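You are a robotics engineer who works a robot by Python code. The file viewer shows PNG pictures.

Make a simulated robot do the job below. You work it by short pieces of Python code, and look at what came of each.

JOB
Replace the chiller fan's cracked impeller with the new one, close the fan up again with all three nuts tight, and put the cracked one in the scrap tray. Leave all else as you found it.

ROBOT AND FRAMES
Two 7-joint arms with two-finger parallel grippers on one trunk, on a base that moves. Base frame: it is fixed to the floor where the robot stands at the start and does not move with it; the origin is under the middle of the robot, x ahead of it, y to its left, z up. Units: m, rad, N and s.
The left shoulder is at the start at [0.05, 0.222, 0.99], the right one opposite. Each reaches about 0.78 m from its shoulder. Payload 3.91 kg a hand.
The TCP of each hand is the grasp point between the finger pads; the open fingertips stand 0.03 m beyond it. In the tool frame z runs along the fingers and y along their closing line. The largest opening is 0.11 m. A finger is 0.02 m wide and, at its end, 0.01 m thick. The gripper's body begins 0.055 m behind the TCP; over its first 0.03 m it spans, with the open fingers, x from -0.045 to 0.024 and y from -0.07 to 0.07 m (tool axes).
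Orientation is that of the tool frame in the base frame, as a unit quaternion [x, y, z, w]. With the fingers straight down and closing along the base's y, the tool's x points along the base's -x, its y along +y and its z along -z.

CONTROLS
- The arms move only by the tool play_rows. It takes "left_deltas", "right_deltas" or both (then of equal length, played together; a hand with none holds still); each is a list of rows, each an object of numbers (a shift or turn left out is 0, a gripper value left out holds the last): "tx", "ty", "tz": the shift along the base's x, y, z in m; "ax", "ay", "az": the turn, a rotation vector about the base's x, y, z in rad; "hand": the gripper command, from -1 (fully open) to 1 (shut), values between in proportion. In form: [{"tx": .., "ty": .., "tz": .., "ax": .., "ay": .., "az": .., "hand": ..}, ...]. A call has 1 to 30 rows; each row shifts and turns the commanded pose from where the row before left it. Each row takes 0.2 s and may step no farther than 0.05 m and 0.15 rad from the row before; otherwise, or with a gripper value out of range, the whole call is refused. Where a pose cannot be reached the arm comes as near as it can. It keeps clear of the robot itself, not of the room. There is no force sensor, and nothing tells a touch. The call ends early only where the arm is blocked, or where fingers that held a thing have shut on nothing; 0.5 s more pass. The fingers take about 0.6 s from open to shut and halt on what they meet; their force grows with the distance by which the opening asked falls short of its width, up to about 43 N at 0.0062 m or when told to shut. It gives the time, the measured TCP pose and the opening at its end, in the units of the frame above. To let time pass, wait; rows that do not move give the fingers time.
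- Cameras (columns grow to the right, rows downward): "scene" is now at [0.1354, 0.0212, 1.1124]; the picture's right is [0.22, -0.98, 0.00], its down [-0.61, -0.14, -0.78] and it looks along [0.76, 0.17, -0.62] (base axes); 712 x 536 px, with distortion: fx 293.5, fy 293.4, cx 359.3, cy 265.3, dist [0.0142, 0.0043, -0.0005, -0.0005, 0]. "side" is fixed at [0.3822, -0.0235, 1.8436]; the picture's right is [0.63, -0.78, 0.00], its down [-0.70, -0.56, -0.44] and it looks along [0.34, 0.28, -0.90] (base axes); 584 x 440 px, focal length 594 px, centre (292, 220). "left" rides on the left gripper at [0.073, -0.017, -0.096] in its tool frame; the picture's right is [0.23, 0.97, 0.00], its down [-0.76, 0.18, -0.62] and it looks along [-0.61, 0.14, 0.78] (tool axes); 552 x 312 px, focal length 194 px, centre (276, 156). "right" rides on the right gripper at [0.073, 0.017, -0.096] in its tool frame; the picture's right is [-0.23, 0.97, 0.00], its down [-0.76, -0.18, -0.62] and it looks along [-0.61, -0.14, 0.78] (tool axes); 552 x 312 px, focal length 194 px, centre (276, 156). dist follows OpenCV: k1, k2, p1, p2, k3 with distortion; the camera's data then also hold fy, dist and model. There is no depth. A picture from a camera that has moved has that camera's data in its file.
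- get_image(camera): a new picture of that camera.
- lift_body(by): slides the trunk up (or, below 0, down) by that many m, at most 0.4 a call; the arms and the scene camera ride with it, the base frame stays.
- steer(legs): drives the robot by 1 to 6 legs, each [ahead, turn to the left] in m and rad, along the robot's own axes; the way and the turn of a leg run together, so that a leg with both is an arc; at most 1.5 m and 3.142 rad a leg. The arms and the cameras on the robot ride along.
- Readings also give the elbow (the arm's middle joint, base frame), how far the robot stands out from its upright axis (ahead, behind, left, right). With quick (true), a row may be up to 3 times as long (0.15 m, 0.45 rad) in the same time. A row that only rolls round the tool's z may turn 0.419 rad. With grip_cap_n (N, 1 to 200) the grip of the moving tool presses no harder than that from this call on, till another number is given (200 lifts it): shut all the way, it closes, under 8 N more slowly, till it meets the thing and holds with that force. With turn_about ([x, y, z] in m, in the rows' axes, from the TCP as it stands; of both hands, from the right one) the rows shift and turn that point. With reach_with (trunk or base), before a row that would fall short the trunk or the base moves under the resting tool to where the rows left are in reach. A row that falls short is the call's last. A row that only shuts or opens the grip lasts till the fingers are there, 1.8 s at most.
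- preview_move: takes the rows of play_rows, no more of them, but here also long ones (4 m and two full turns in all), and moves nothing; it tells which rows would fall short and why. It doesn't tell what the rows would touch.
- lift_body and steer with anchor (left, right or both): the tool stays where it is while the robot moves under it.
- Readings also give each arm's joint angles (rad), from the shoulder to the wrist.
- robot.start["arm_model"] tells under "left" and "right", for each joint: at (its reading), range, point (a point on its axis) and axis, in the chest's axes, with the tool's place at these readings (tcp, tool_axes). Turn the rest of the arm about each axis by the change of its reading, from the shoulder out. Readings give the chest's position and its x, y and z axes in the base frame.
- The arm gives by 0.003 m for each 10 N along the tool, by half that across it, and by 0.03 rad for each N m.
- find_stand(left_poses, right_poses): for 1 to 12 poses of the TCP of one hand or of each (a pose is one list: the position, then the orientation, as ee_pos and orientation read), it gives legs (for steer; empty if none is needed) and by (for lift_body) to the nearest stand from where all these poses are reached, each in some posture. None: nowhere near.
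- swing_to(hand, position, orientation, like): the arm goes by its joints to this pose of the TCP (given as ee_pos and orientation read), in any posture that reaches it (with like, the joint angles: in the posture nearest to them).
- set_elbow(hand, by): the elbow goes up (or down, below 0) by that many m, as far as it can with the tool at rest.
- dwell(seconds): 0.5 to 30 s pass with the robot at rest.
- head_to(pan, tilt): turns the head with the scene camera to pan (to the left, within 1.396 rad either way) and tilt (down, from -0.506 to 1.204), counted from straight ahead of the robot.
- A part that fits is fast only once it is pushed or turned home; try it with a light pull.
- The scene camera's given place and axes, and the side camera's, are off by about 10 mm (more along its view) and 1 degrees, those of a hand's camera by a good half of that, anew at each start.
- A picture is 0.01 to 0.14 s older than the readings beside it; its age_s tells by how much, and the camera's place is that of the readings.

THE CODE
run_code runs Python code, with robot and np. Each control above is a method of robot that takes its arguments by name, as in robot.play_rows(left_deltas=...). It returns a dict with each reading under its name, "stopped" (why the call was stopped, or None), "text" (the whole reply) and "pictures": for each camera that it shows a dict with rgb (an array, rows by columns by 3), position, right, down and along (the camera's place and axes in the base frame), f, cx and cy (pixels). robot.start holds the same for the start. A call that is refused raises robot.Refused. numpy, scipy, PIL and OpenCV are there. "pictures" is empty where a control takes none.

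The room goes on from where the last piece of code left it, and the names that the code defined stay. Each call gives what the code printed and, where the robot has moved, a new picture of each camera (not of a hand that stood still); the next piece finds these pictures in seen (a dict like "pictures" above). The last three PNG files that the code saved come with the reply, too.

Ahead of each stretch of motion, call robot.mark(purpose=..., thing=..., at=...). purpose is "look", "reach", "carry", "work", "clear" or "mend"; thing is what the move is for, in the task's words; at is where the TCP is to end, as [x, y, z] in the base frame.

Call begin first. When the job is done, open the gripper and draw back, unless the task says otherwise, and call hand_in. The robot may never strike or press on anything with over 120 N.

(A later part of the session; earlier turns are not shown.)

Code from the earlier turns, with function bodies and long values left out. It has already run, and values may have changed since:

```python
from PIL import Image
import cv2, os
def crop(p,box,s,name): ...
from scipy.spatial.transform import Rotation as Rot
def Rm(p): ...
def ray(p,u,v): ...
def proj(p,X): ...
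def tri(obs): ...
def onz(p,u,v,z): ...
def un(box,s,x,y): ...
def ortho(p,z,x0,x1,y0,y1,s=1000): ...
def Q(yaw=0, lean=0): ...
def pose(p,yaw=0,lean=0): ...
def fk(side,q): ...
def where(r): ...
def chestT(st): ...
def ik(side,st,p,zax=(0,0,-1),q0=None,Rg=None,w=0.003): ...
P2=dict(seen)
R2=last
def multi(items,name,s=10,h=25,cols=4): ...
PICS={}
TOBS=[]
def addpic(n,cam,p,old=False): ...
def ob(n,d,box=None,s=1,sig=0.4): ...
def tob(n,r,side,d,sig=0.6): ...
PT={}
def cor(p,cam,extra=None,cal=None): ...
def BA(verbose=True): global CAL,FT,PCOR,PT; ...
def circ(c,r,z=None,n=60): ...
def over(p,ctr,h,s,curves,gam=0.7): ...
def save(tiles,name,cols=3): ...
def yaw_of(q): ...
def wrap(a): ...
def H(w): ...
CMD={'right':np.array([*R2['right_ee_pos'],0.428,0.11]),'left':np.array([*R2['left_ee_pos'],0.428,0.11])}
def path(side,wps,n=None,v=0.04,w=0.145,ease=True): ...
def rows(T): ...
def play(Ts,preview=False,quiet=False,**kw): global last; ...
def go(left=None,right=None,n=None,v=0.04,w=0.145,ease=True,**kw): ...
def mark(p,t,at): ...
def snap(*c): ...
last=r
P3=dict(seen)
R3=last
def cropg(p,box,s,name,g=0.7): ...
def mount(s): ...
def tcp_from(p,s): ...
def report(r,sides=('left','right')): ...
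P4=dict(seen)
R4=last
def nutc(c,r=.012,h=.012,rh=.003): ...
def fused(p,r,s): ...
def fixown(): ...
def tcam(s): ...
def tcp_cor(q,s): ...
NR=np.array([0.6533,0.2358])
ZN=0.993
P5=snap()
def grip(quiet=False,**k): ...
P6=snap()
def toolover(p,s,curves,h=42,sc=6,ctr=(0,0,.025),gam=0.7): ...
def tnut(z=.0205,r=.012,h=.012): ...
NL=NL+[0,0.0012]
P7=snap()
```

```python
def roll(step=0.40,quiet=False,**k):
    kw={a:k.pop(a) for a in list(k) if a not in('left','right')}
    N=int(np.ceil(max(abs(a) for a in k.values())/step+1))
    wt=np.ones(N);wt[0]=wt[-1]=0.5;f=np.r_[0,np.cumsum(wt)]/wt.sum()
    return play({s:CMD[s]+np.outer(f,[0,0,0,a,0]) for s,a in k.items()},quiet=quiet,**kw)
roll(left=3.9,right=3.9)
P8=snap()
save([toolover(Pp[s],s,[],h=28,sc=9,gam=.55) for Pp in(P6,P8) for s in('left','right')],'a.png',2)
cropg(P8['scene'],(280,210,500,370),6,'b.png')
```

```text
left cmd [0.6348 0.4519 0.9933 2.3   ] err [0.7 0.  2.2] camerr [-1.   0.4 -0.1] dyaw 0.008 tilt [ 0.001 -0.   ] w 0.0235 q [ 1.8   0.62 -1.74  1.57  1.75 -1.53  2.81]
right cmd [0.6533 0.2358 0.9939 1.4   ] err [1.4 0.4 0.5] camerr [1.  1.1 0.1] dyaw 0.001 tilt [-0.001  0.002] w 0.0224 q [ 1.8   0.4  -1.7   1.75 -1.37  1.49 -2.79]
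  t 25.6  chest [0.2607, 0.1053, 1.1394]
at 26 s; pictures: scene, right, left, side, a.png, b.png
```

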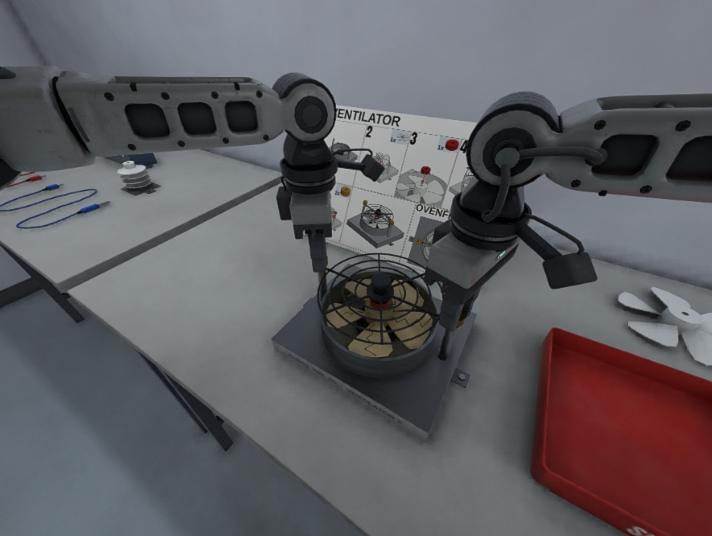

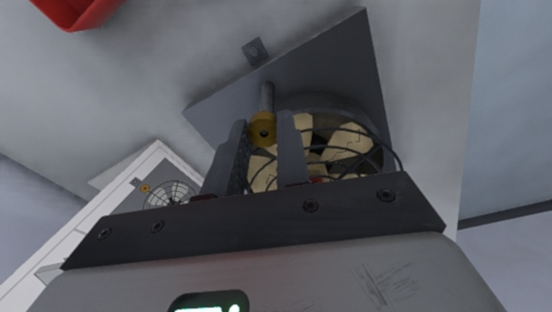

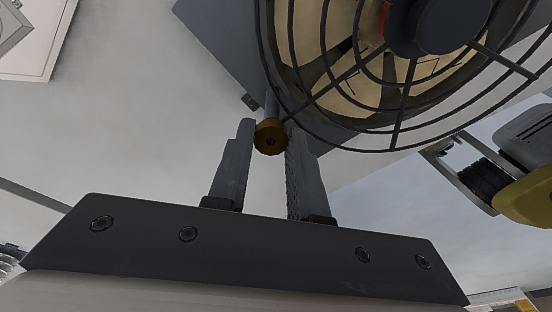

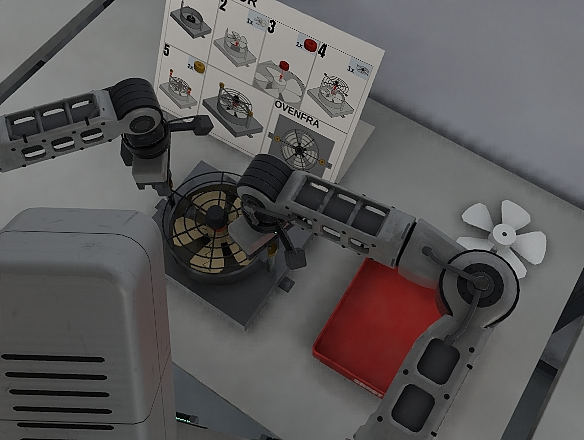

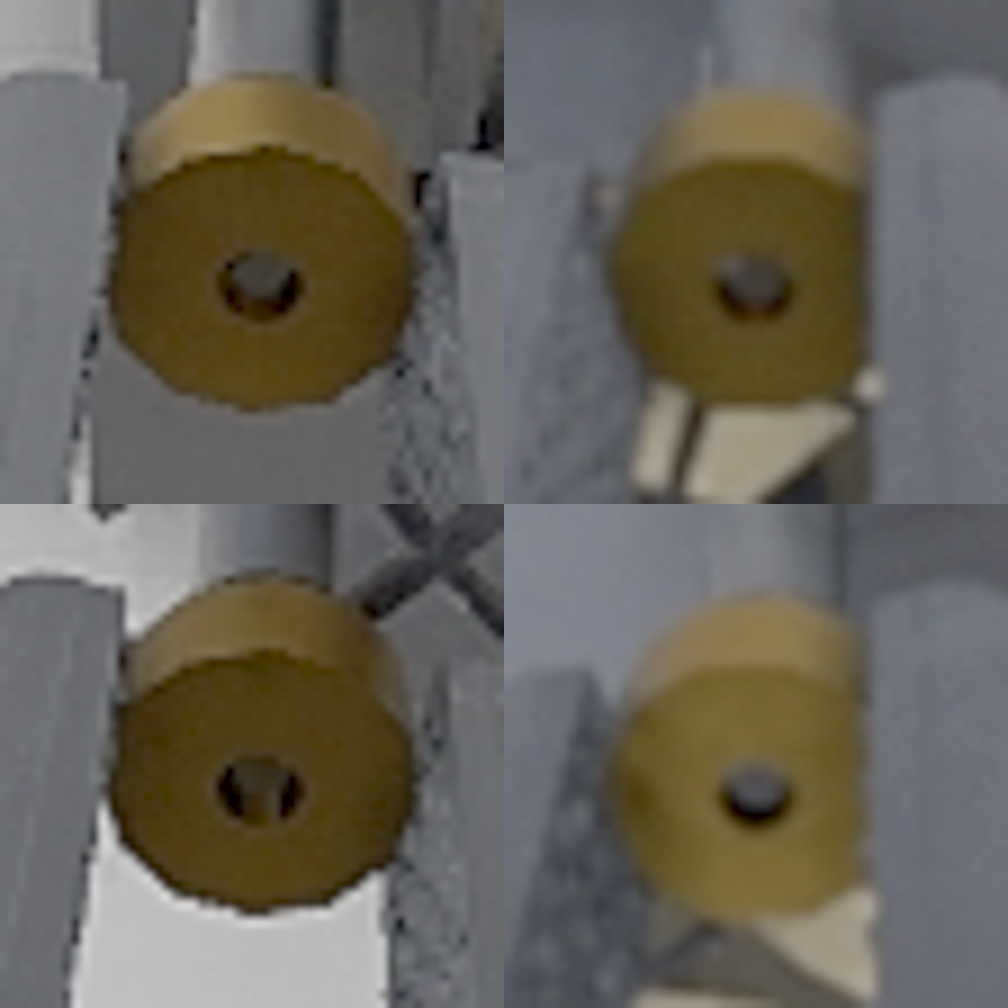

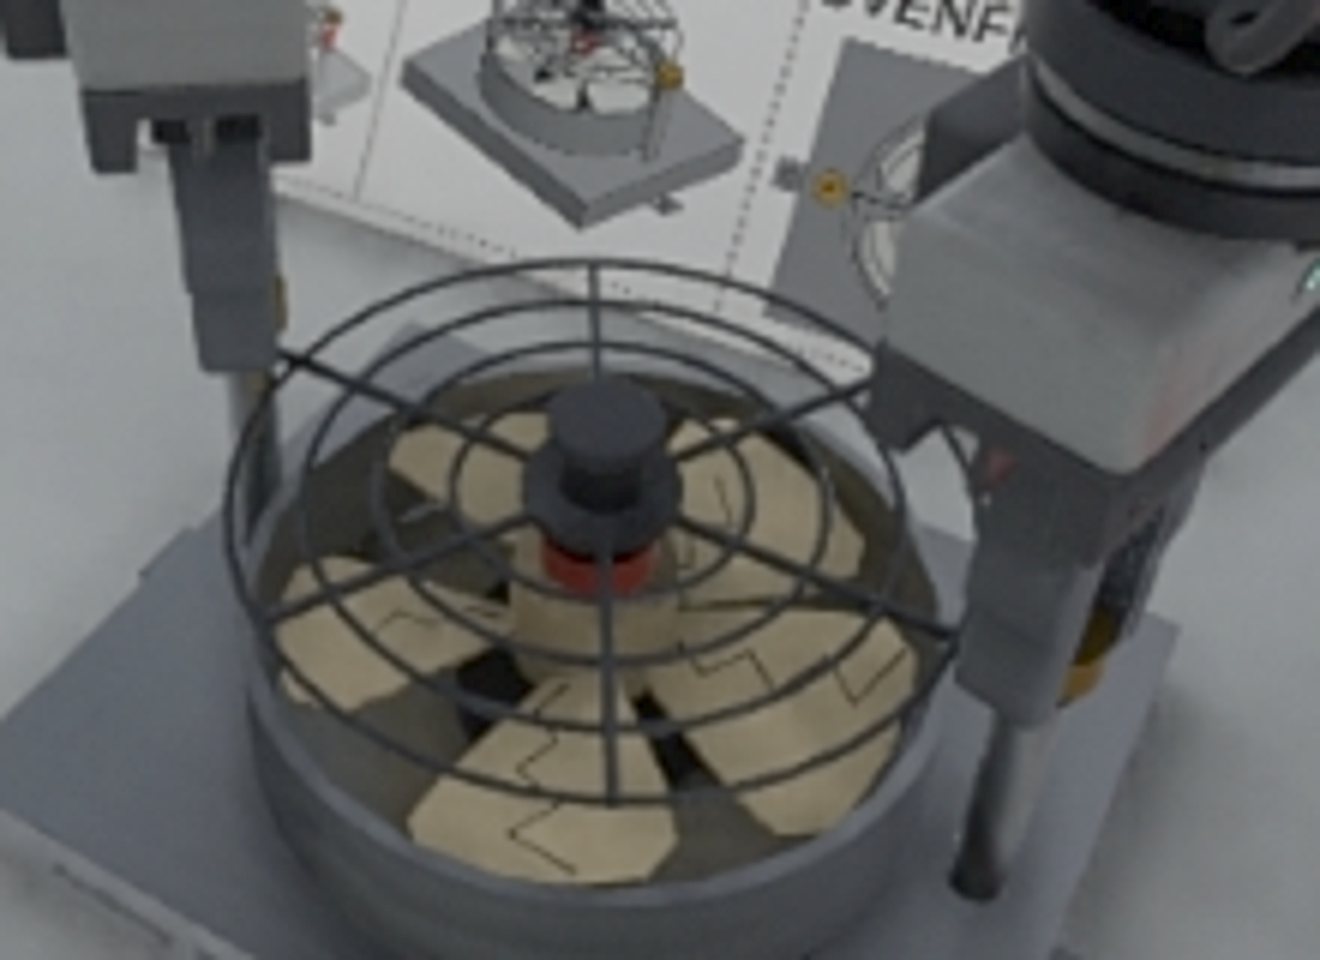

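```python
def flow(pa,pb,s,zplane=0.878):
    # motion of the hand between two pictures of its camera: background features, assumed near the plane z
    ga=cv2.cvtColor(pa['rgb'],cv2.COLOR_RGB2GRAY);gb=cv2.cvtColor(pb['rgb'],cv2.COLOR_RGB2GRAY)
    return np.dstack([ga,gb,gb])
def dz(**k):
    kw={a:k.pop(a) for a in list(k) if a not in('left','right')}
    return go(**{s:[CMD[s]+[0,0,a,0,0]] for s,a in k.items()},**kw)
dz(left=.004,right=.004)
P9=snap()
Image.fromarray(np.vstack([flow(P8[s],P9[s],s)[:220,100:460] for s in('left','right')])).resize((1080,1320),Image.BICUBIC).point(lambda x:255*(x/255)**.6).save('a.png')
Image.fromarray(flow(P8['scene'],P9['scene'],0)[190:370,270:520]).resize((1250,900),Image.BICUBIC).point(lambda x:255*(x/255)**.6).save('b.png')
```

```text
left cmd [0.6348 0.4519 0.9973 2.3   ] err [ 0.8  0.  -1.8] camerr [-0.9  0.5 -4.1] dyaw 0.006 tilt [-0.001 -0.   ] w 0.0235 q [ 1.8   0.62 -1.74  1.58  1.75 -1.53  2.81]
right cmd [0.6533 0.2358 0.9979 1.4   ] err [ 1.4  0.4 -3.5] camerr [ 1.  -0.5 -4.2] dyaw -0.001 tilt [0.    0.003] w 0.0224 q [ 1.8   0.4  -1.7   1.75 -1.37  1.49 -2.78]
  t 26.2  chest [0.2618, 0.1043, 1.1394]
at 26 s; pictures: scene, side, a.png, b.png
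```

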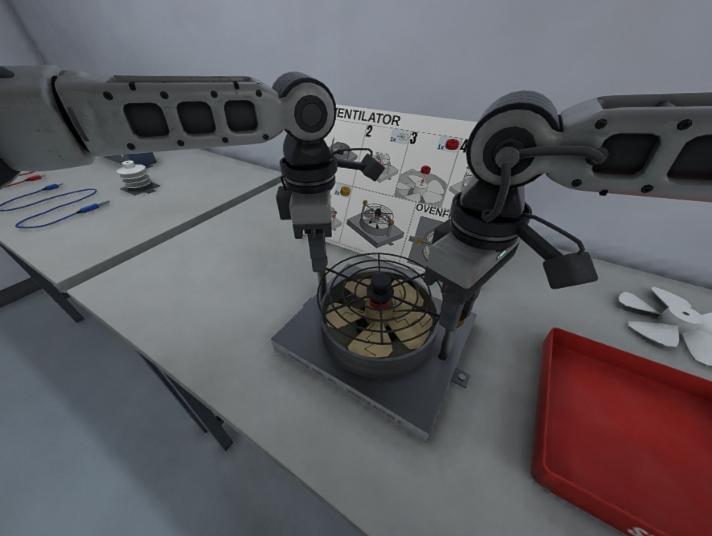

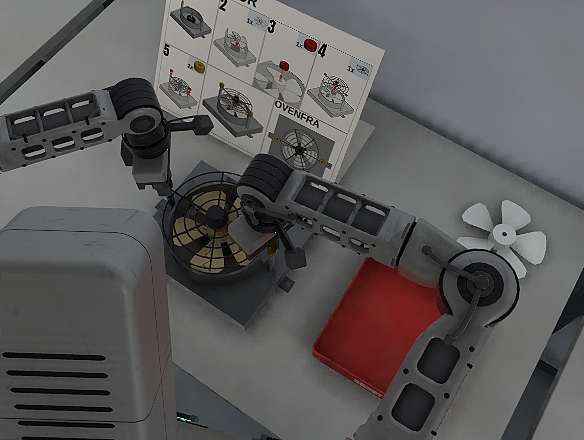

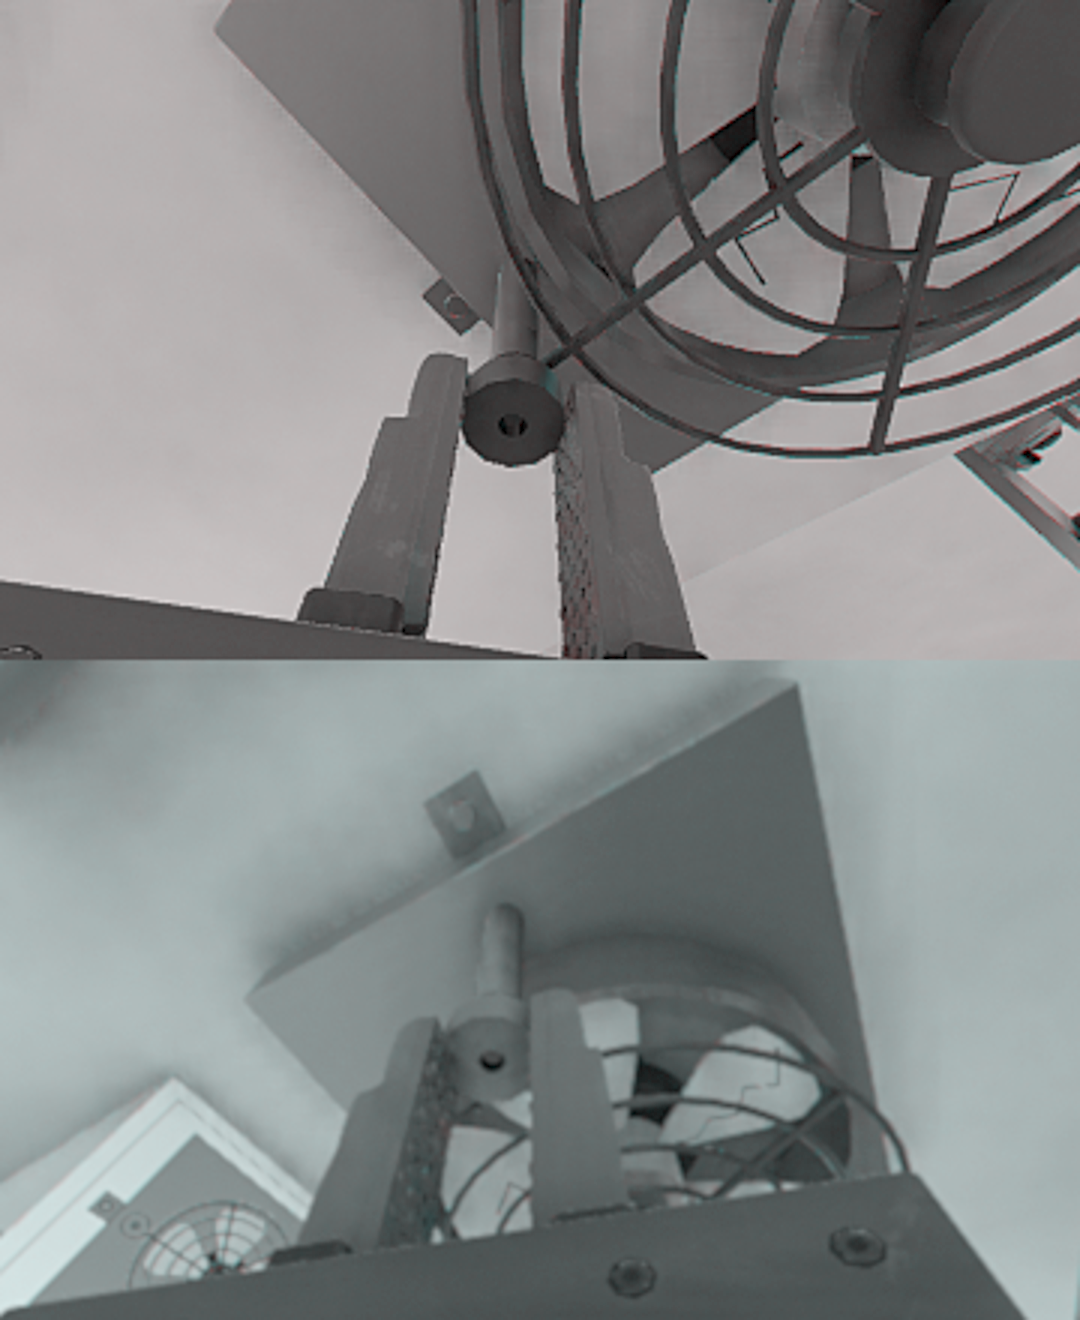

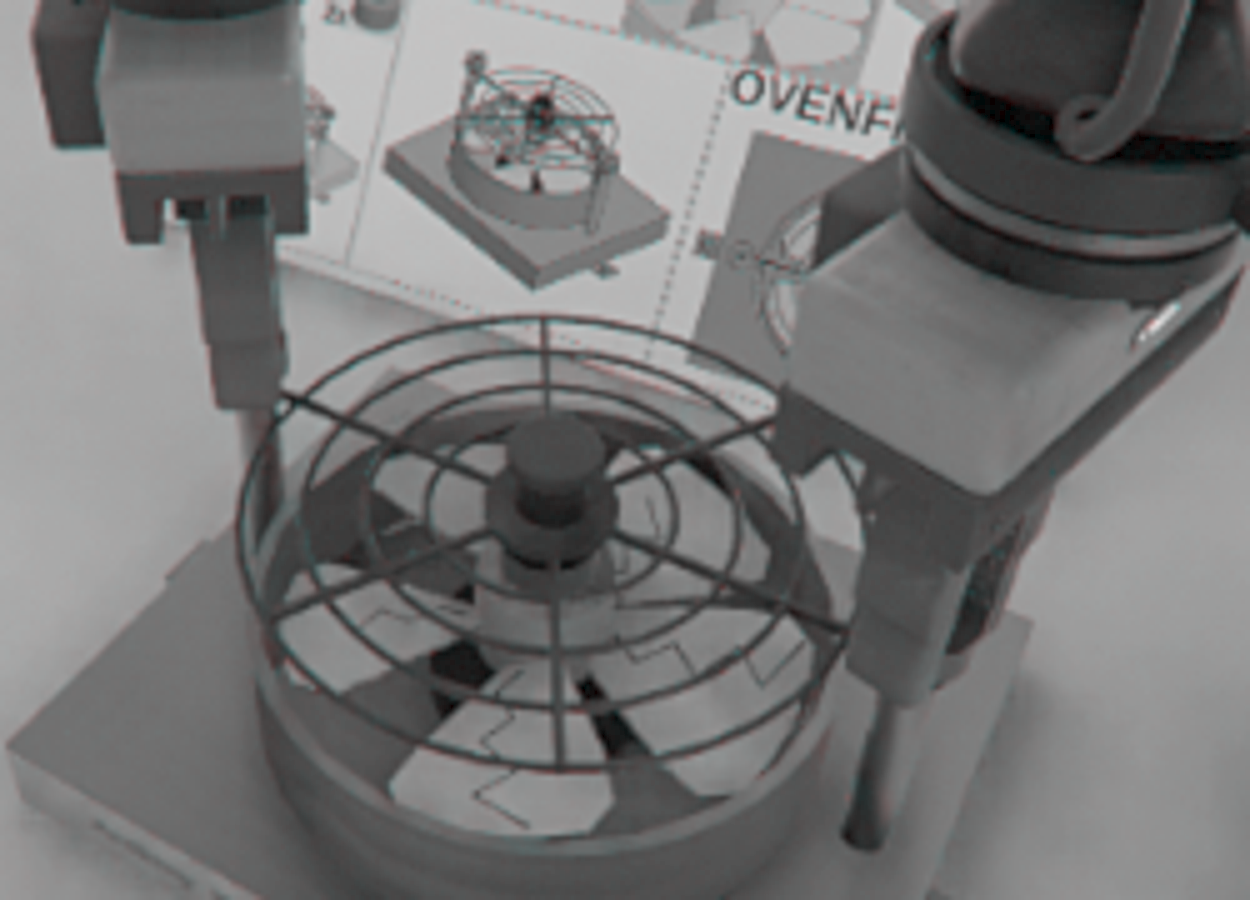

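```python
WO=0.036
go(left=[[*NL,ZN+.001,2.3,WO]],right=[[*NR,ZN+.0016,1.4,WO]],n=2,quiet=True)
Pa=snap()
roll(left=-5.5,right=-5.5)
Pb=snap()
grip(left=0,right=0,quiet=True)
roll(left=5.5,right=5.5)
P10=snap()
save([toolover(Pp[s],s,tnut(),h=28,sc=6,gam=.55) for s in('left','right') for Pp in(P5,Pa,Pb,P10)],'a.png',4)
Image.fromarray(np.vstack([flow(P8[s],P10[s],s)[:220,100:460] for s in('left','right')])).resize((1080,1320),Image.BICUBIC).point(lambda x:255*(x/255)**.6).save('b.png')
```

```text
left cmd [ 0.6348  0.4519  0.994  -3.2   ] err [ 0.7 -0.7 -1.2] camerr [-0.9 -0.1 -1. ] dyaw -0.002 tilt [-0.004  0.005] w 0.0364 q [ 1.66  0.63 -1.55  1.58  1.64 -1.64 -2.68]
right cmd [ 0.6533  0.2358  0.9946 -4.1   ] err [ 0.9  0.2 -0.7] camerr [-0.7  0.6 -1.3] dyaw -0.001 tilt [0.002 0.002] w 0.0364 q [ 2.28  0.19 -2.28  1.76 -0.87  1.03  2.49]
  t 31.4  chest [0.2603, 0.1056, 1.1391]
left cmd [0.6348 0.4519 0.994  2.3   ] err [1.1 0.4 0.3] camerr [ 0.6  2.8 -1.4] dyaw 0.007 tilt [-0.001  0.002] w 0.023 q [ 1.79  0.62 -1.74  1.58  1.75 -1.54  2.81]
right cmd [0.6533 0.2358 0.9946 1.4   ] err [1.4 0.7 0.3] camerr [-0.   1.4  0.8] dyaw -0.000 tilt [0.004 0.002] w 0.0222 q [ 1.8   0.4  -1.7   1.75 -1.37  1.49 -2.78]
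  t 35.3  chest [0.2604, 0.1061, 1.139]
at 35 s; pictures: scene, side, a.png, b.png
```

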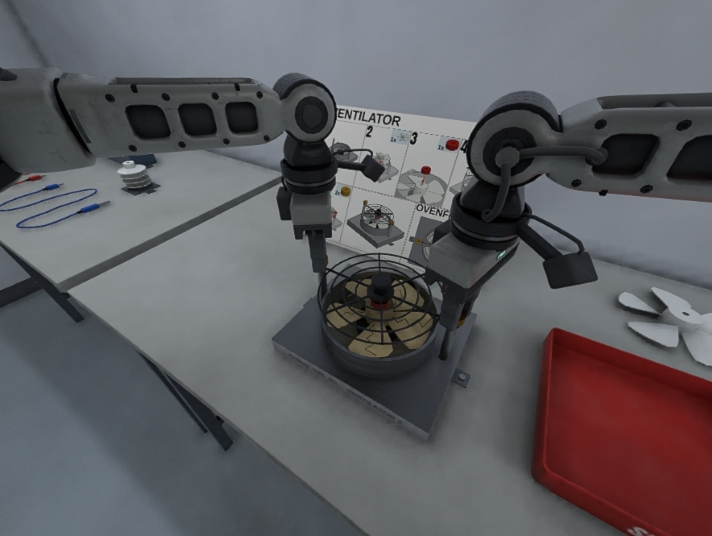

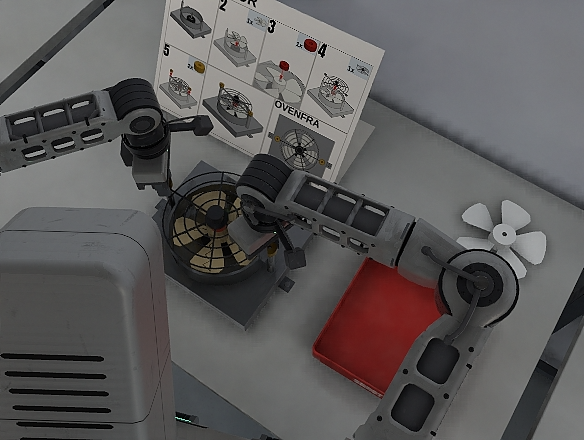

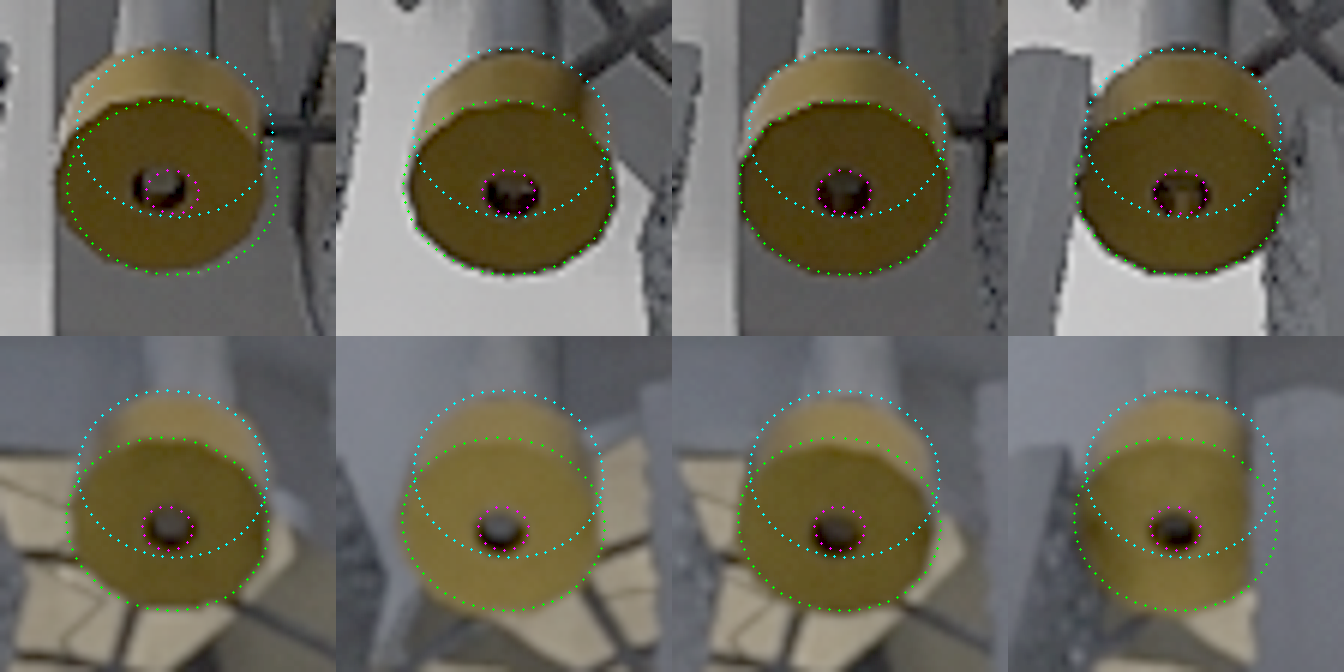

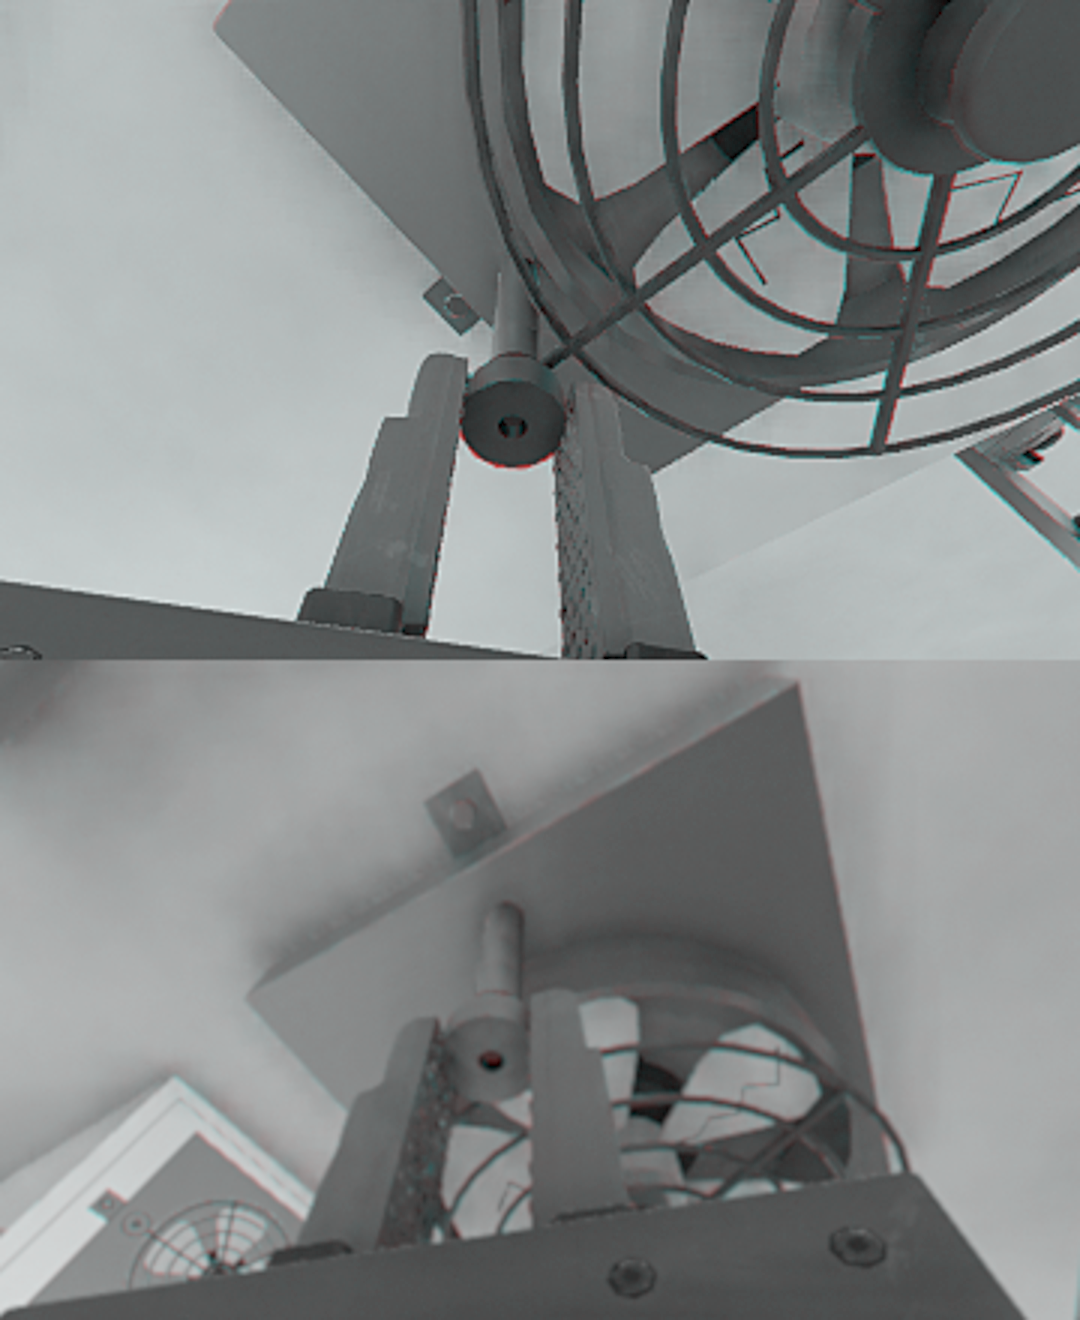

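```python
def pull(d=.004,sides=('left','right')):
    r0=last;p0=snap(*sides)
    r1=dz(**{s:d for s in sides},quiet=True);p1=snap(*sides);out={}
    for s in sides:
        a=r1[s+'_ee_pos'][2]-r0[s+'_ee_pos'][2];b=tcp_from(p1[s],s)[0][2]-tcp_from(p0[s],s)[0][2]
        out[s]=(a+b)/2;print(s,'rose %.1f / %.1f mm of %.1f'%(a*1e3,b*1e3,d*1e3),'w',r1[s+'_width'])
    Image.fromarray(np.vstack([flow(p0[s],p1[s],s)[:220,100:460] for s in sides])).resize((900,550*len(sides)),Image.BICUBIC).point(lambda x:255*(x/255)**.6).save('pull.png')
    return out
pull()
```

```text
left rose 0.0 / 1.2 mm of 4.0 w 0.023
right rose 0.0 / -0.0 mm of 4.0 w 0.0222
at 36 s; pictures: scene, side, pull.png
```

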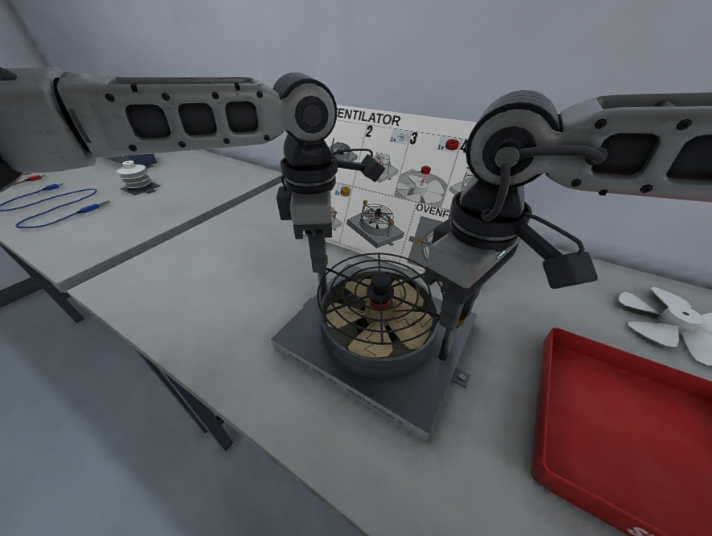

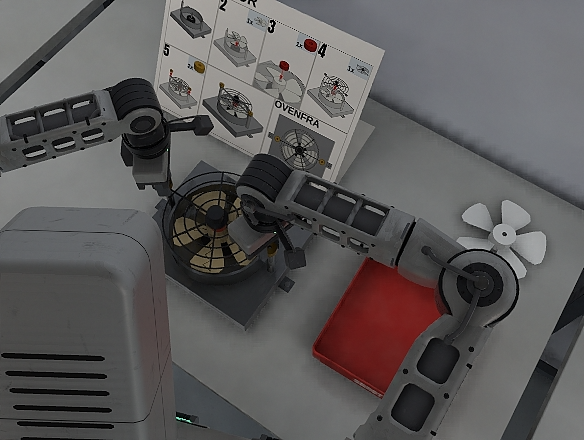

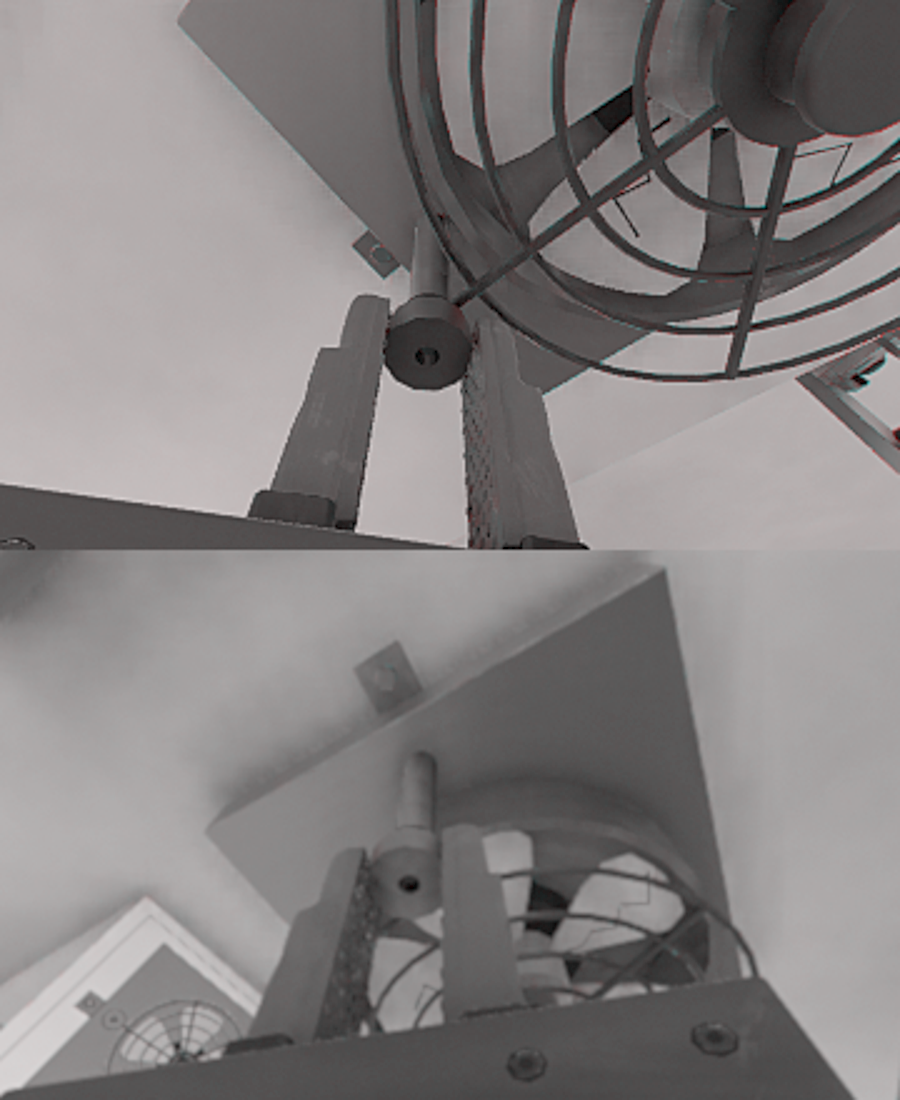

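```python
def strokeT(s,a,up=0.0,step=0.41):
    sg=np.sign(a);N=int(np.ceil((abs(a)-.28)/step));st=[.14]+[(abs(a)-.28)/N]*N+[.14]
    T=CMD[s]+np.outer(np.r_[0,np.cumsum(st)]*sg,[0,0,0,1,0]);T[-1,2]+=up;return T
def zmeas(s,r=None):
    r=r or last;return (r[s+'_ee_pos'][2]+tcp_from(snap(s)[s],s)[0][2])/2
def unscrew(sides,a=5.5,up=.005,pitch=.0009):
    go(**{s:[[*CMD[s][:2],CMD[s][2]-UP+pitch,CMD[s][3],WO]] for s in sides},n=2,quiet=True)
    roll(**{s:-a for s in sides},quiet=True)
    pb=snap()
    grip(**{s:0 for s in sides},quiet=True)
    play({s:strokeT(s,a,up) for s in sides})
    pe=snap();return pb,pe
UP=.004
Pb,P11=unscrew(('left','right'));UP=.005
save([toolover(Pp[s],s,tnut(),h=36,sc=6,gam=.55) for s in('left','right') for Pp in(P10,Pb,P11)],'a.png',3)
Image.fromarray(np.vstack([flow(P8[s],P11[s],s)[:220,100:460] for s in('left','right')])).resize((900,1100),Image.BICUBIC).point(lambda x:255*(x/255)**.6).save('b.png')
```

```text
left cmd [0.6348 0.4519 0.9999 2.3   ] err [ 1.3 -0.6 -4.3] camerr [ 0.1  0.4 -4.5] dyaw 0.001 tilt [-0.001 -0.001] w 0.0234 q [ 1.79  0.62 -1.74  1.58  1.75 -1.54  2.81]
right cmd [0.6533 0.2358 1.0005 1.4   ] err [ 1.3 -0.8 -4.6] camerr [ 0.6  0.  -5.6] dyaw 0.004 tilt [ 0.002 -0.003] w 0.0221 q [ 1.81  0.4  -1.7   1.75 -1.36  1.5  -2.79]
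  t 45.0  chest [0.26, 0.1058, 1.1392]
at 45 s; pictures: scene, side, a.png, b.png
```

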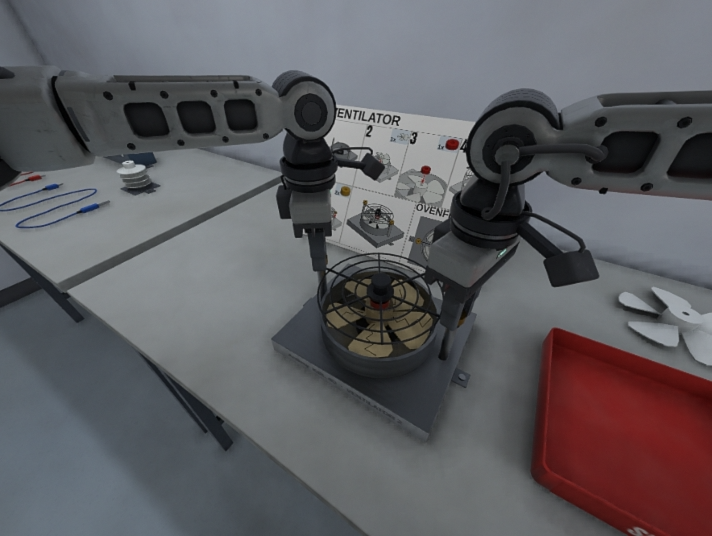

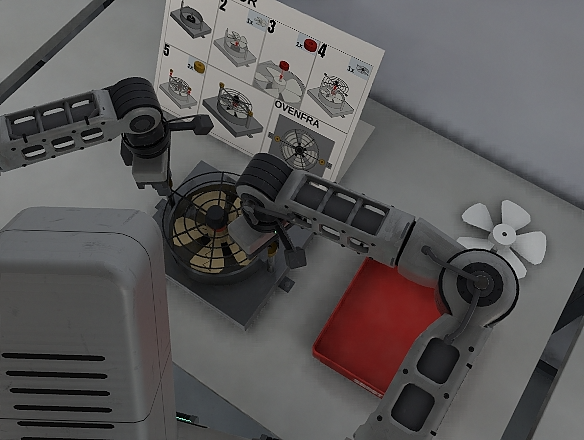

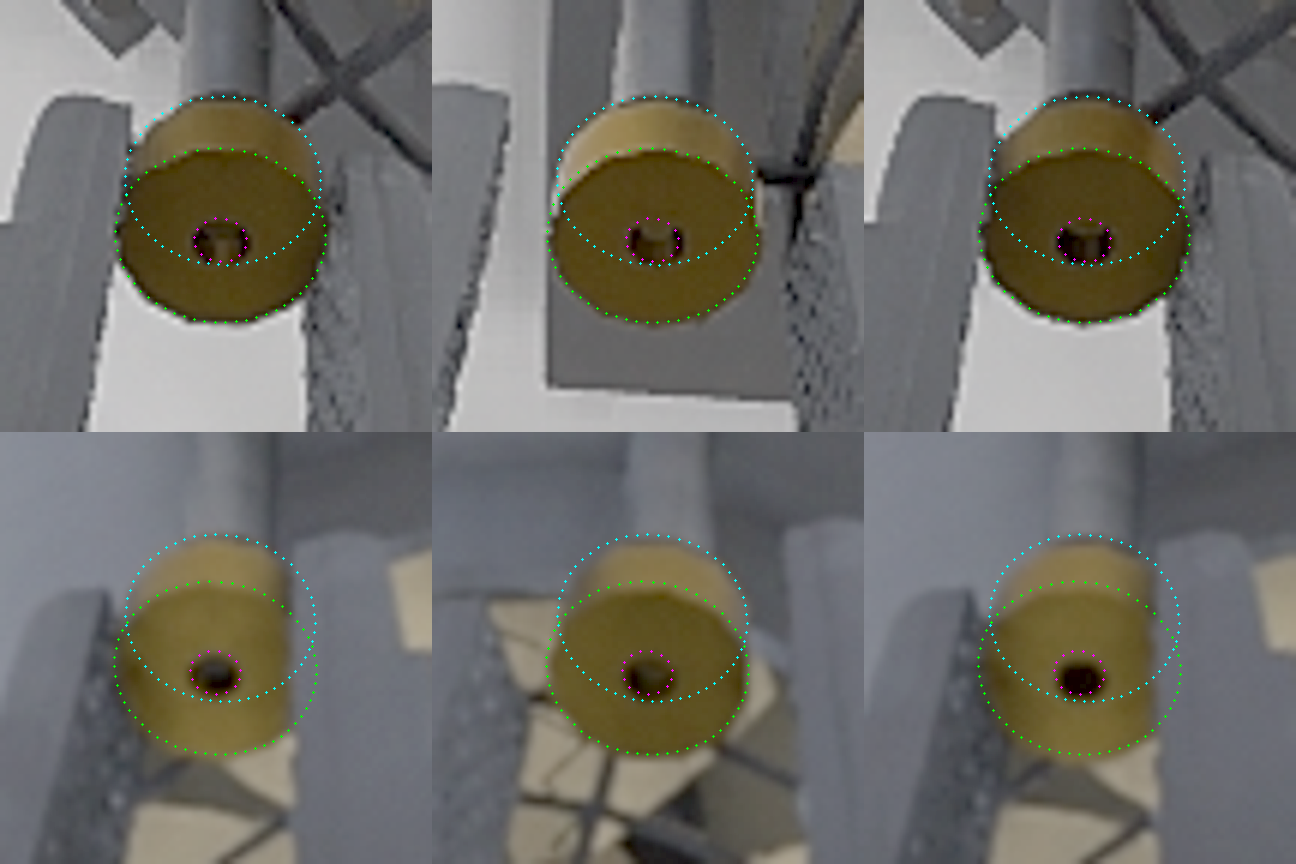

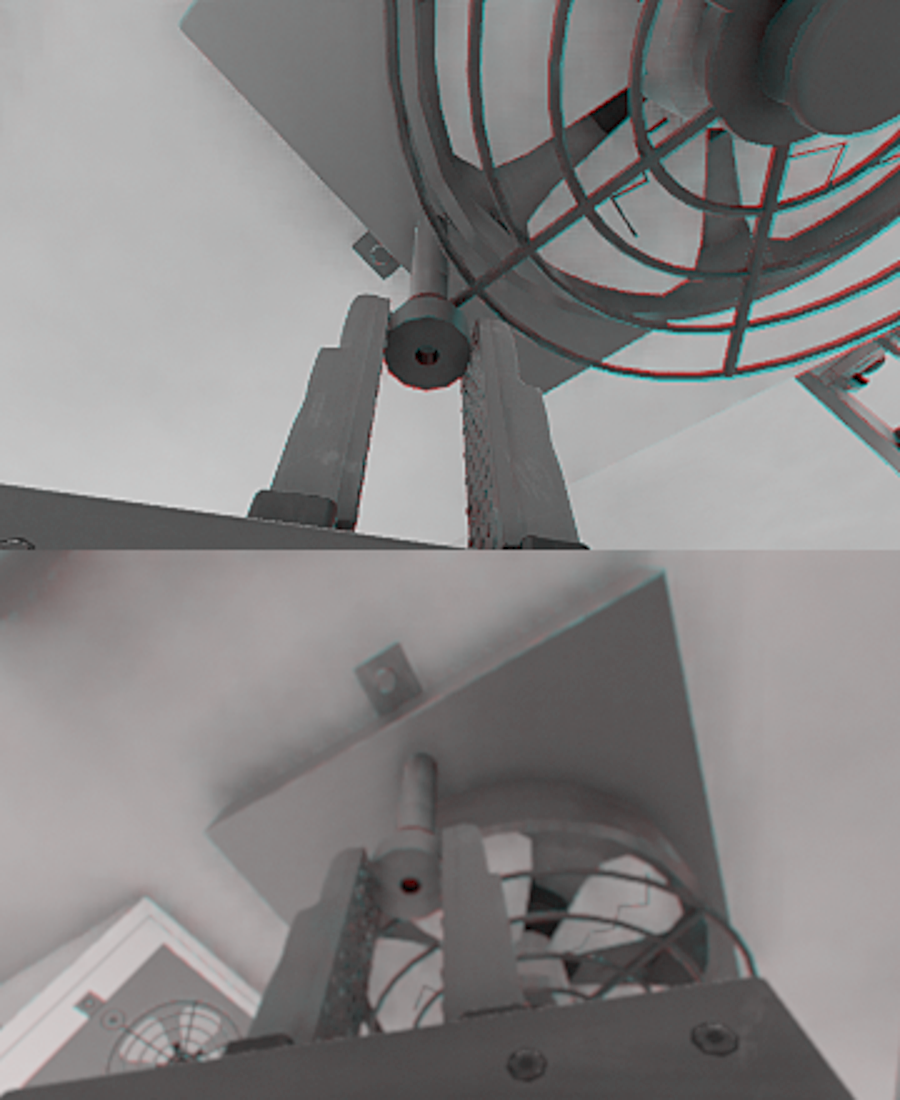

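```python
NSTROKE=3;hist=[]
def lag(s): return zmeas(s)-CMD[s][2]
for i in range(3):
    pb,pe=unscrew(('left','right'));NSTROKE+=1;hist.append((pb,pe))
    L={s:lag(s) for s in('left','right')};print(NSTROKE,L)
    if max(L.values())>-0.0025: break
save([toolover(Pp[s],s,tnut(),h=36,sc=6,gam=.55) for s in('left','right') for Pp in(P11,pb,pe)],'a.png',3)
cropg(pe['scene'],(280,210,500,370),6,'b.png')
```

```text
left cmd [0.6348 0.4519 1.0008 2.3   ] err [ 1.  -1.1 -2.7] camerr [ 2.   0.5 -3.6] dyaw 0.006 tilt [ 0.001 -0.001] w 0.0232 q [ 1.81  0.62 -1.74  1.58  1.76 -1.53  2.81]
right cmd [0.6533 0.2358 1.0014 1.4   ] err [ 0.6  1.4 -4.9] camerr [ 1.3  1.1 -4.3] dyaw 0.006 tilt [-0.001 -0.001] w 0.0221 q [ 1.8   0.4  -1.69  1.75 -1.36  1.5  -2.79]
  t 53.4  chest [0.2621, 0.1057, 1.1388]
4 {'left': np.float64(-0.003130157209660589), 'right': np.float64(-0.0045883959601679125)}
left cmd [0.6348 0.4519 1.0017 2.3   ] err [ 0.7  0.3 -0.6] camerr [ 0.3 -0.3 -0.5] dyaw 0.006 tilt [0.002 0.003] w 0.0232 q [ 1.8   0.62 -1.73  1.58  1.75 -1.55  2.82]
right cmd [0.6533 0.2358 1.0023 1.4   ] err [ 1.9  1.5 -0.2] camerr [0.2 0.7 0.5] dyaw 0.002 tilt [-0.003 -0.004] w 0.0222 q [ 1.8   0.39 -1.67  1.74 -1.36  1.53 -2.79]
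  t 61.7  chest [0.261, 0.1055, 1.1392]
5 {'left': np.float64(-0.0005444316899867463), 'right': np.float64(0.00016871625400982637)}
at 62 s; pictures: scene, right, left, side, a.png, b.png
```

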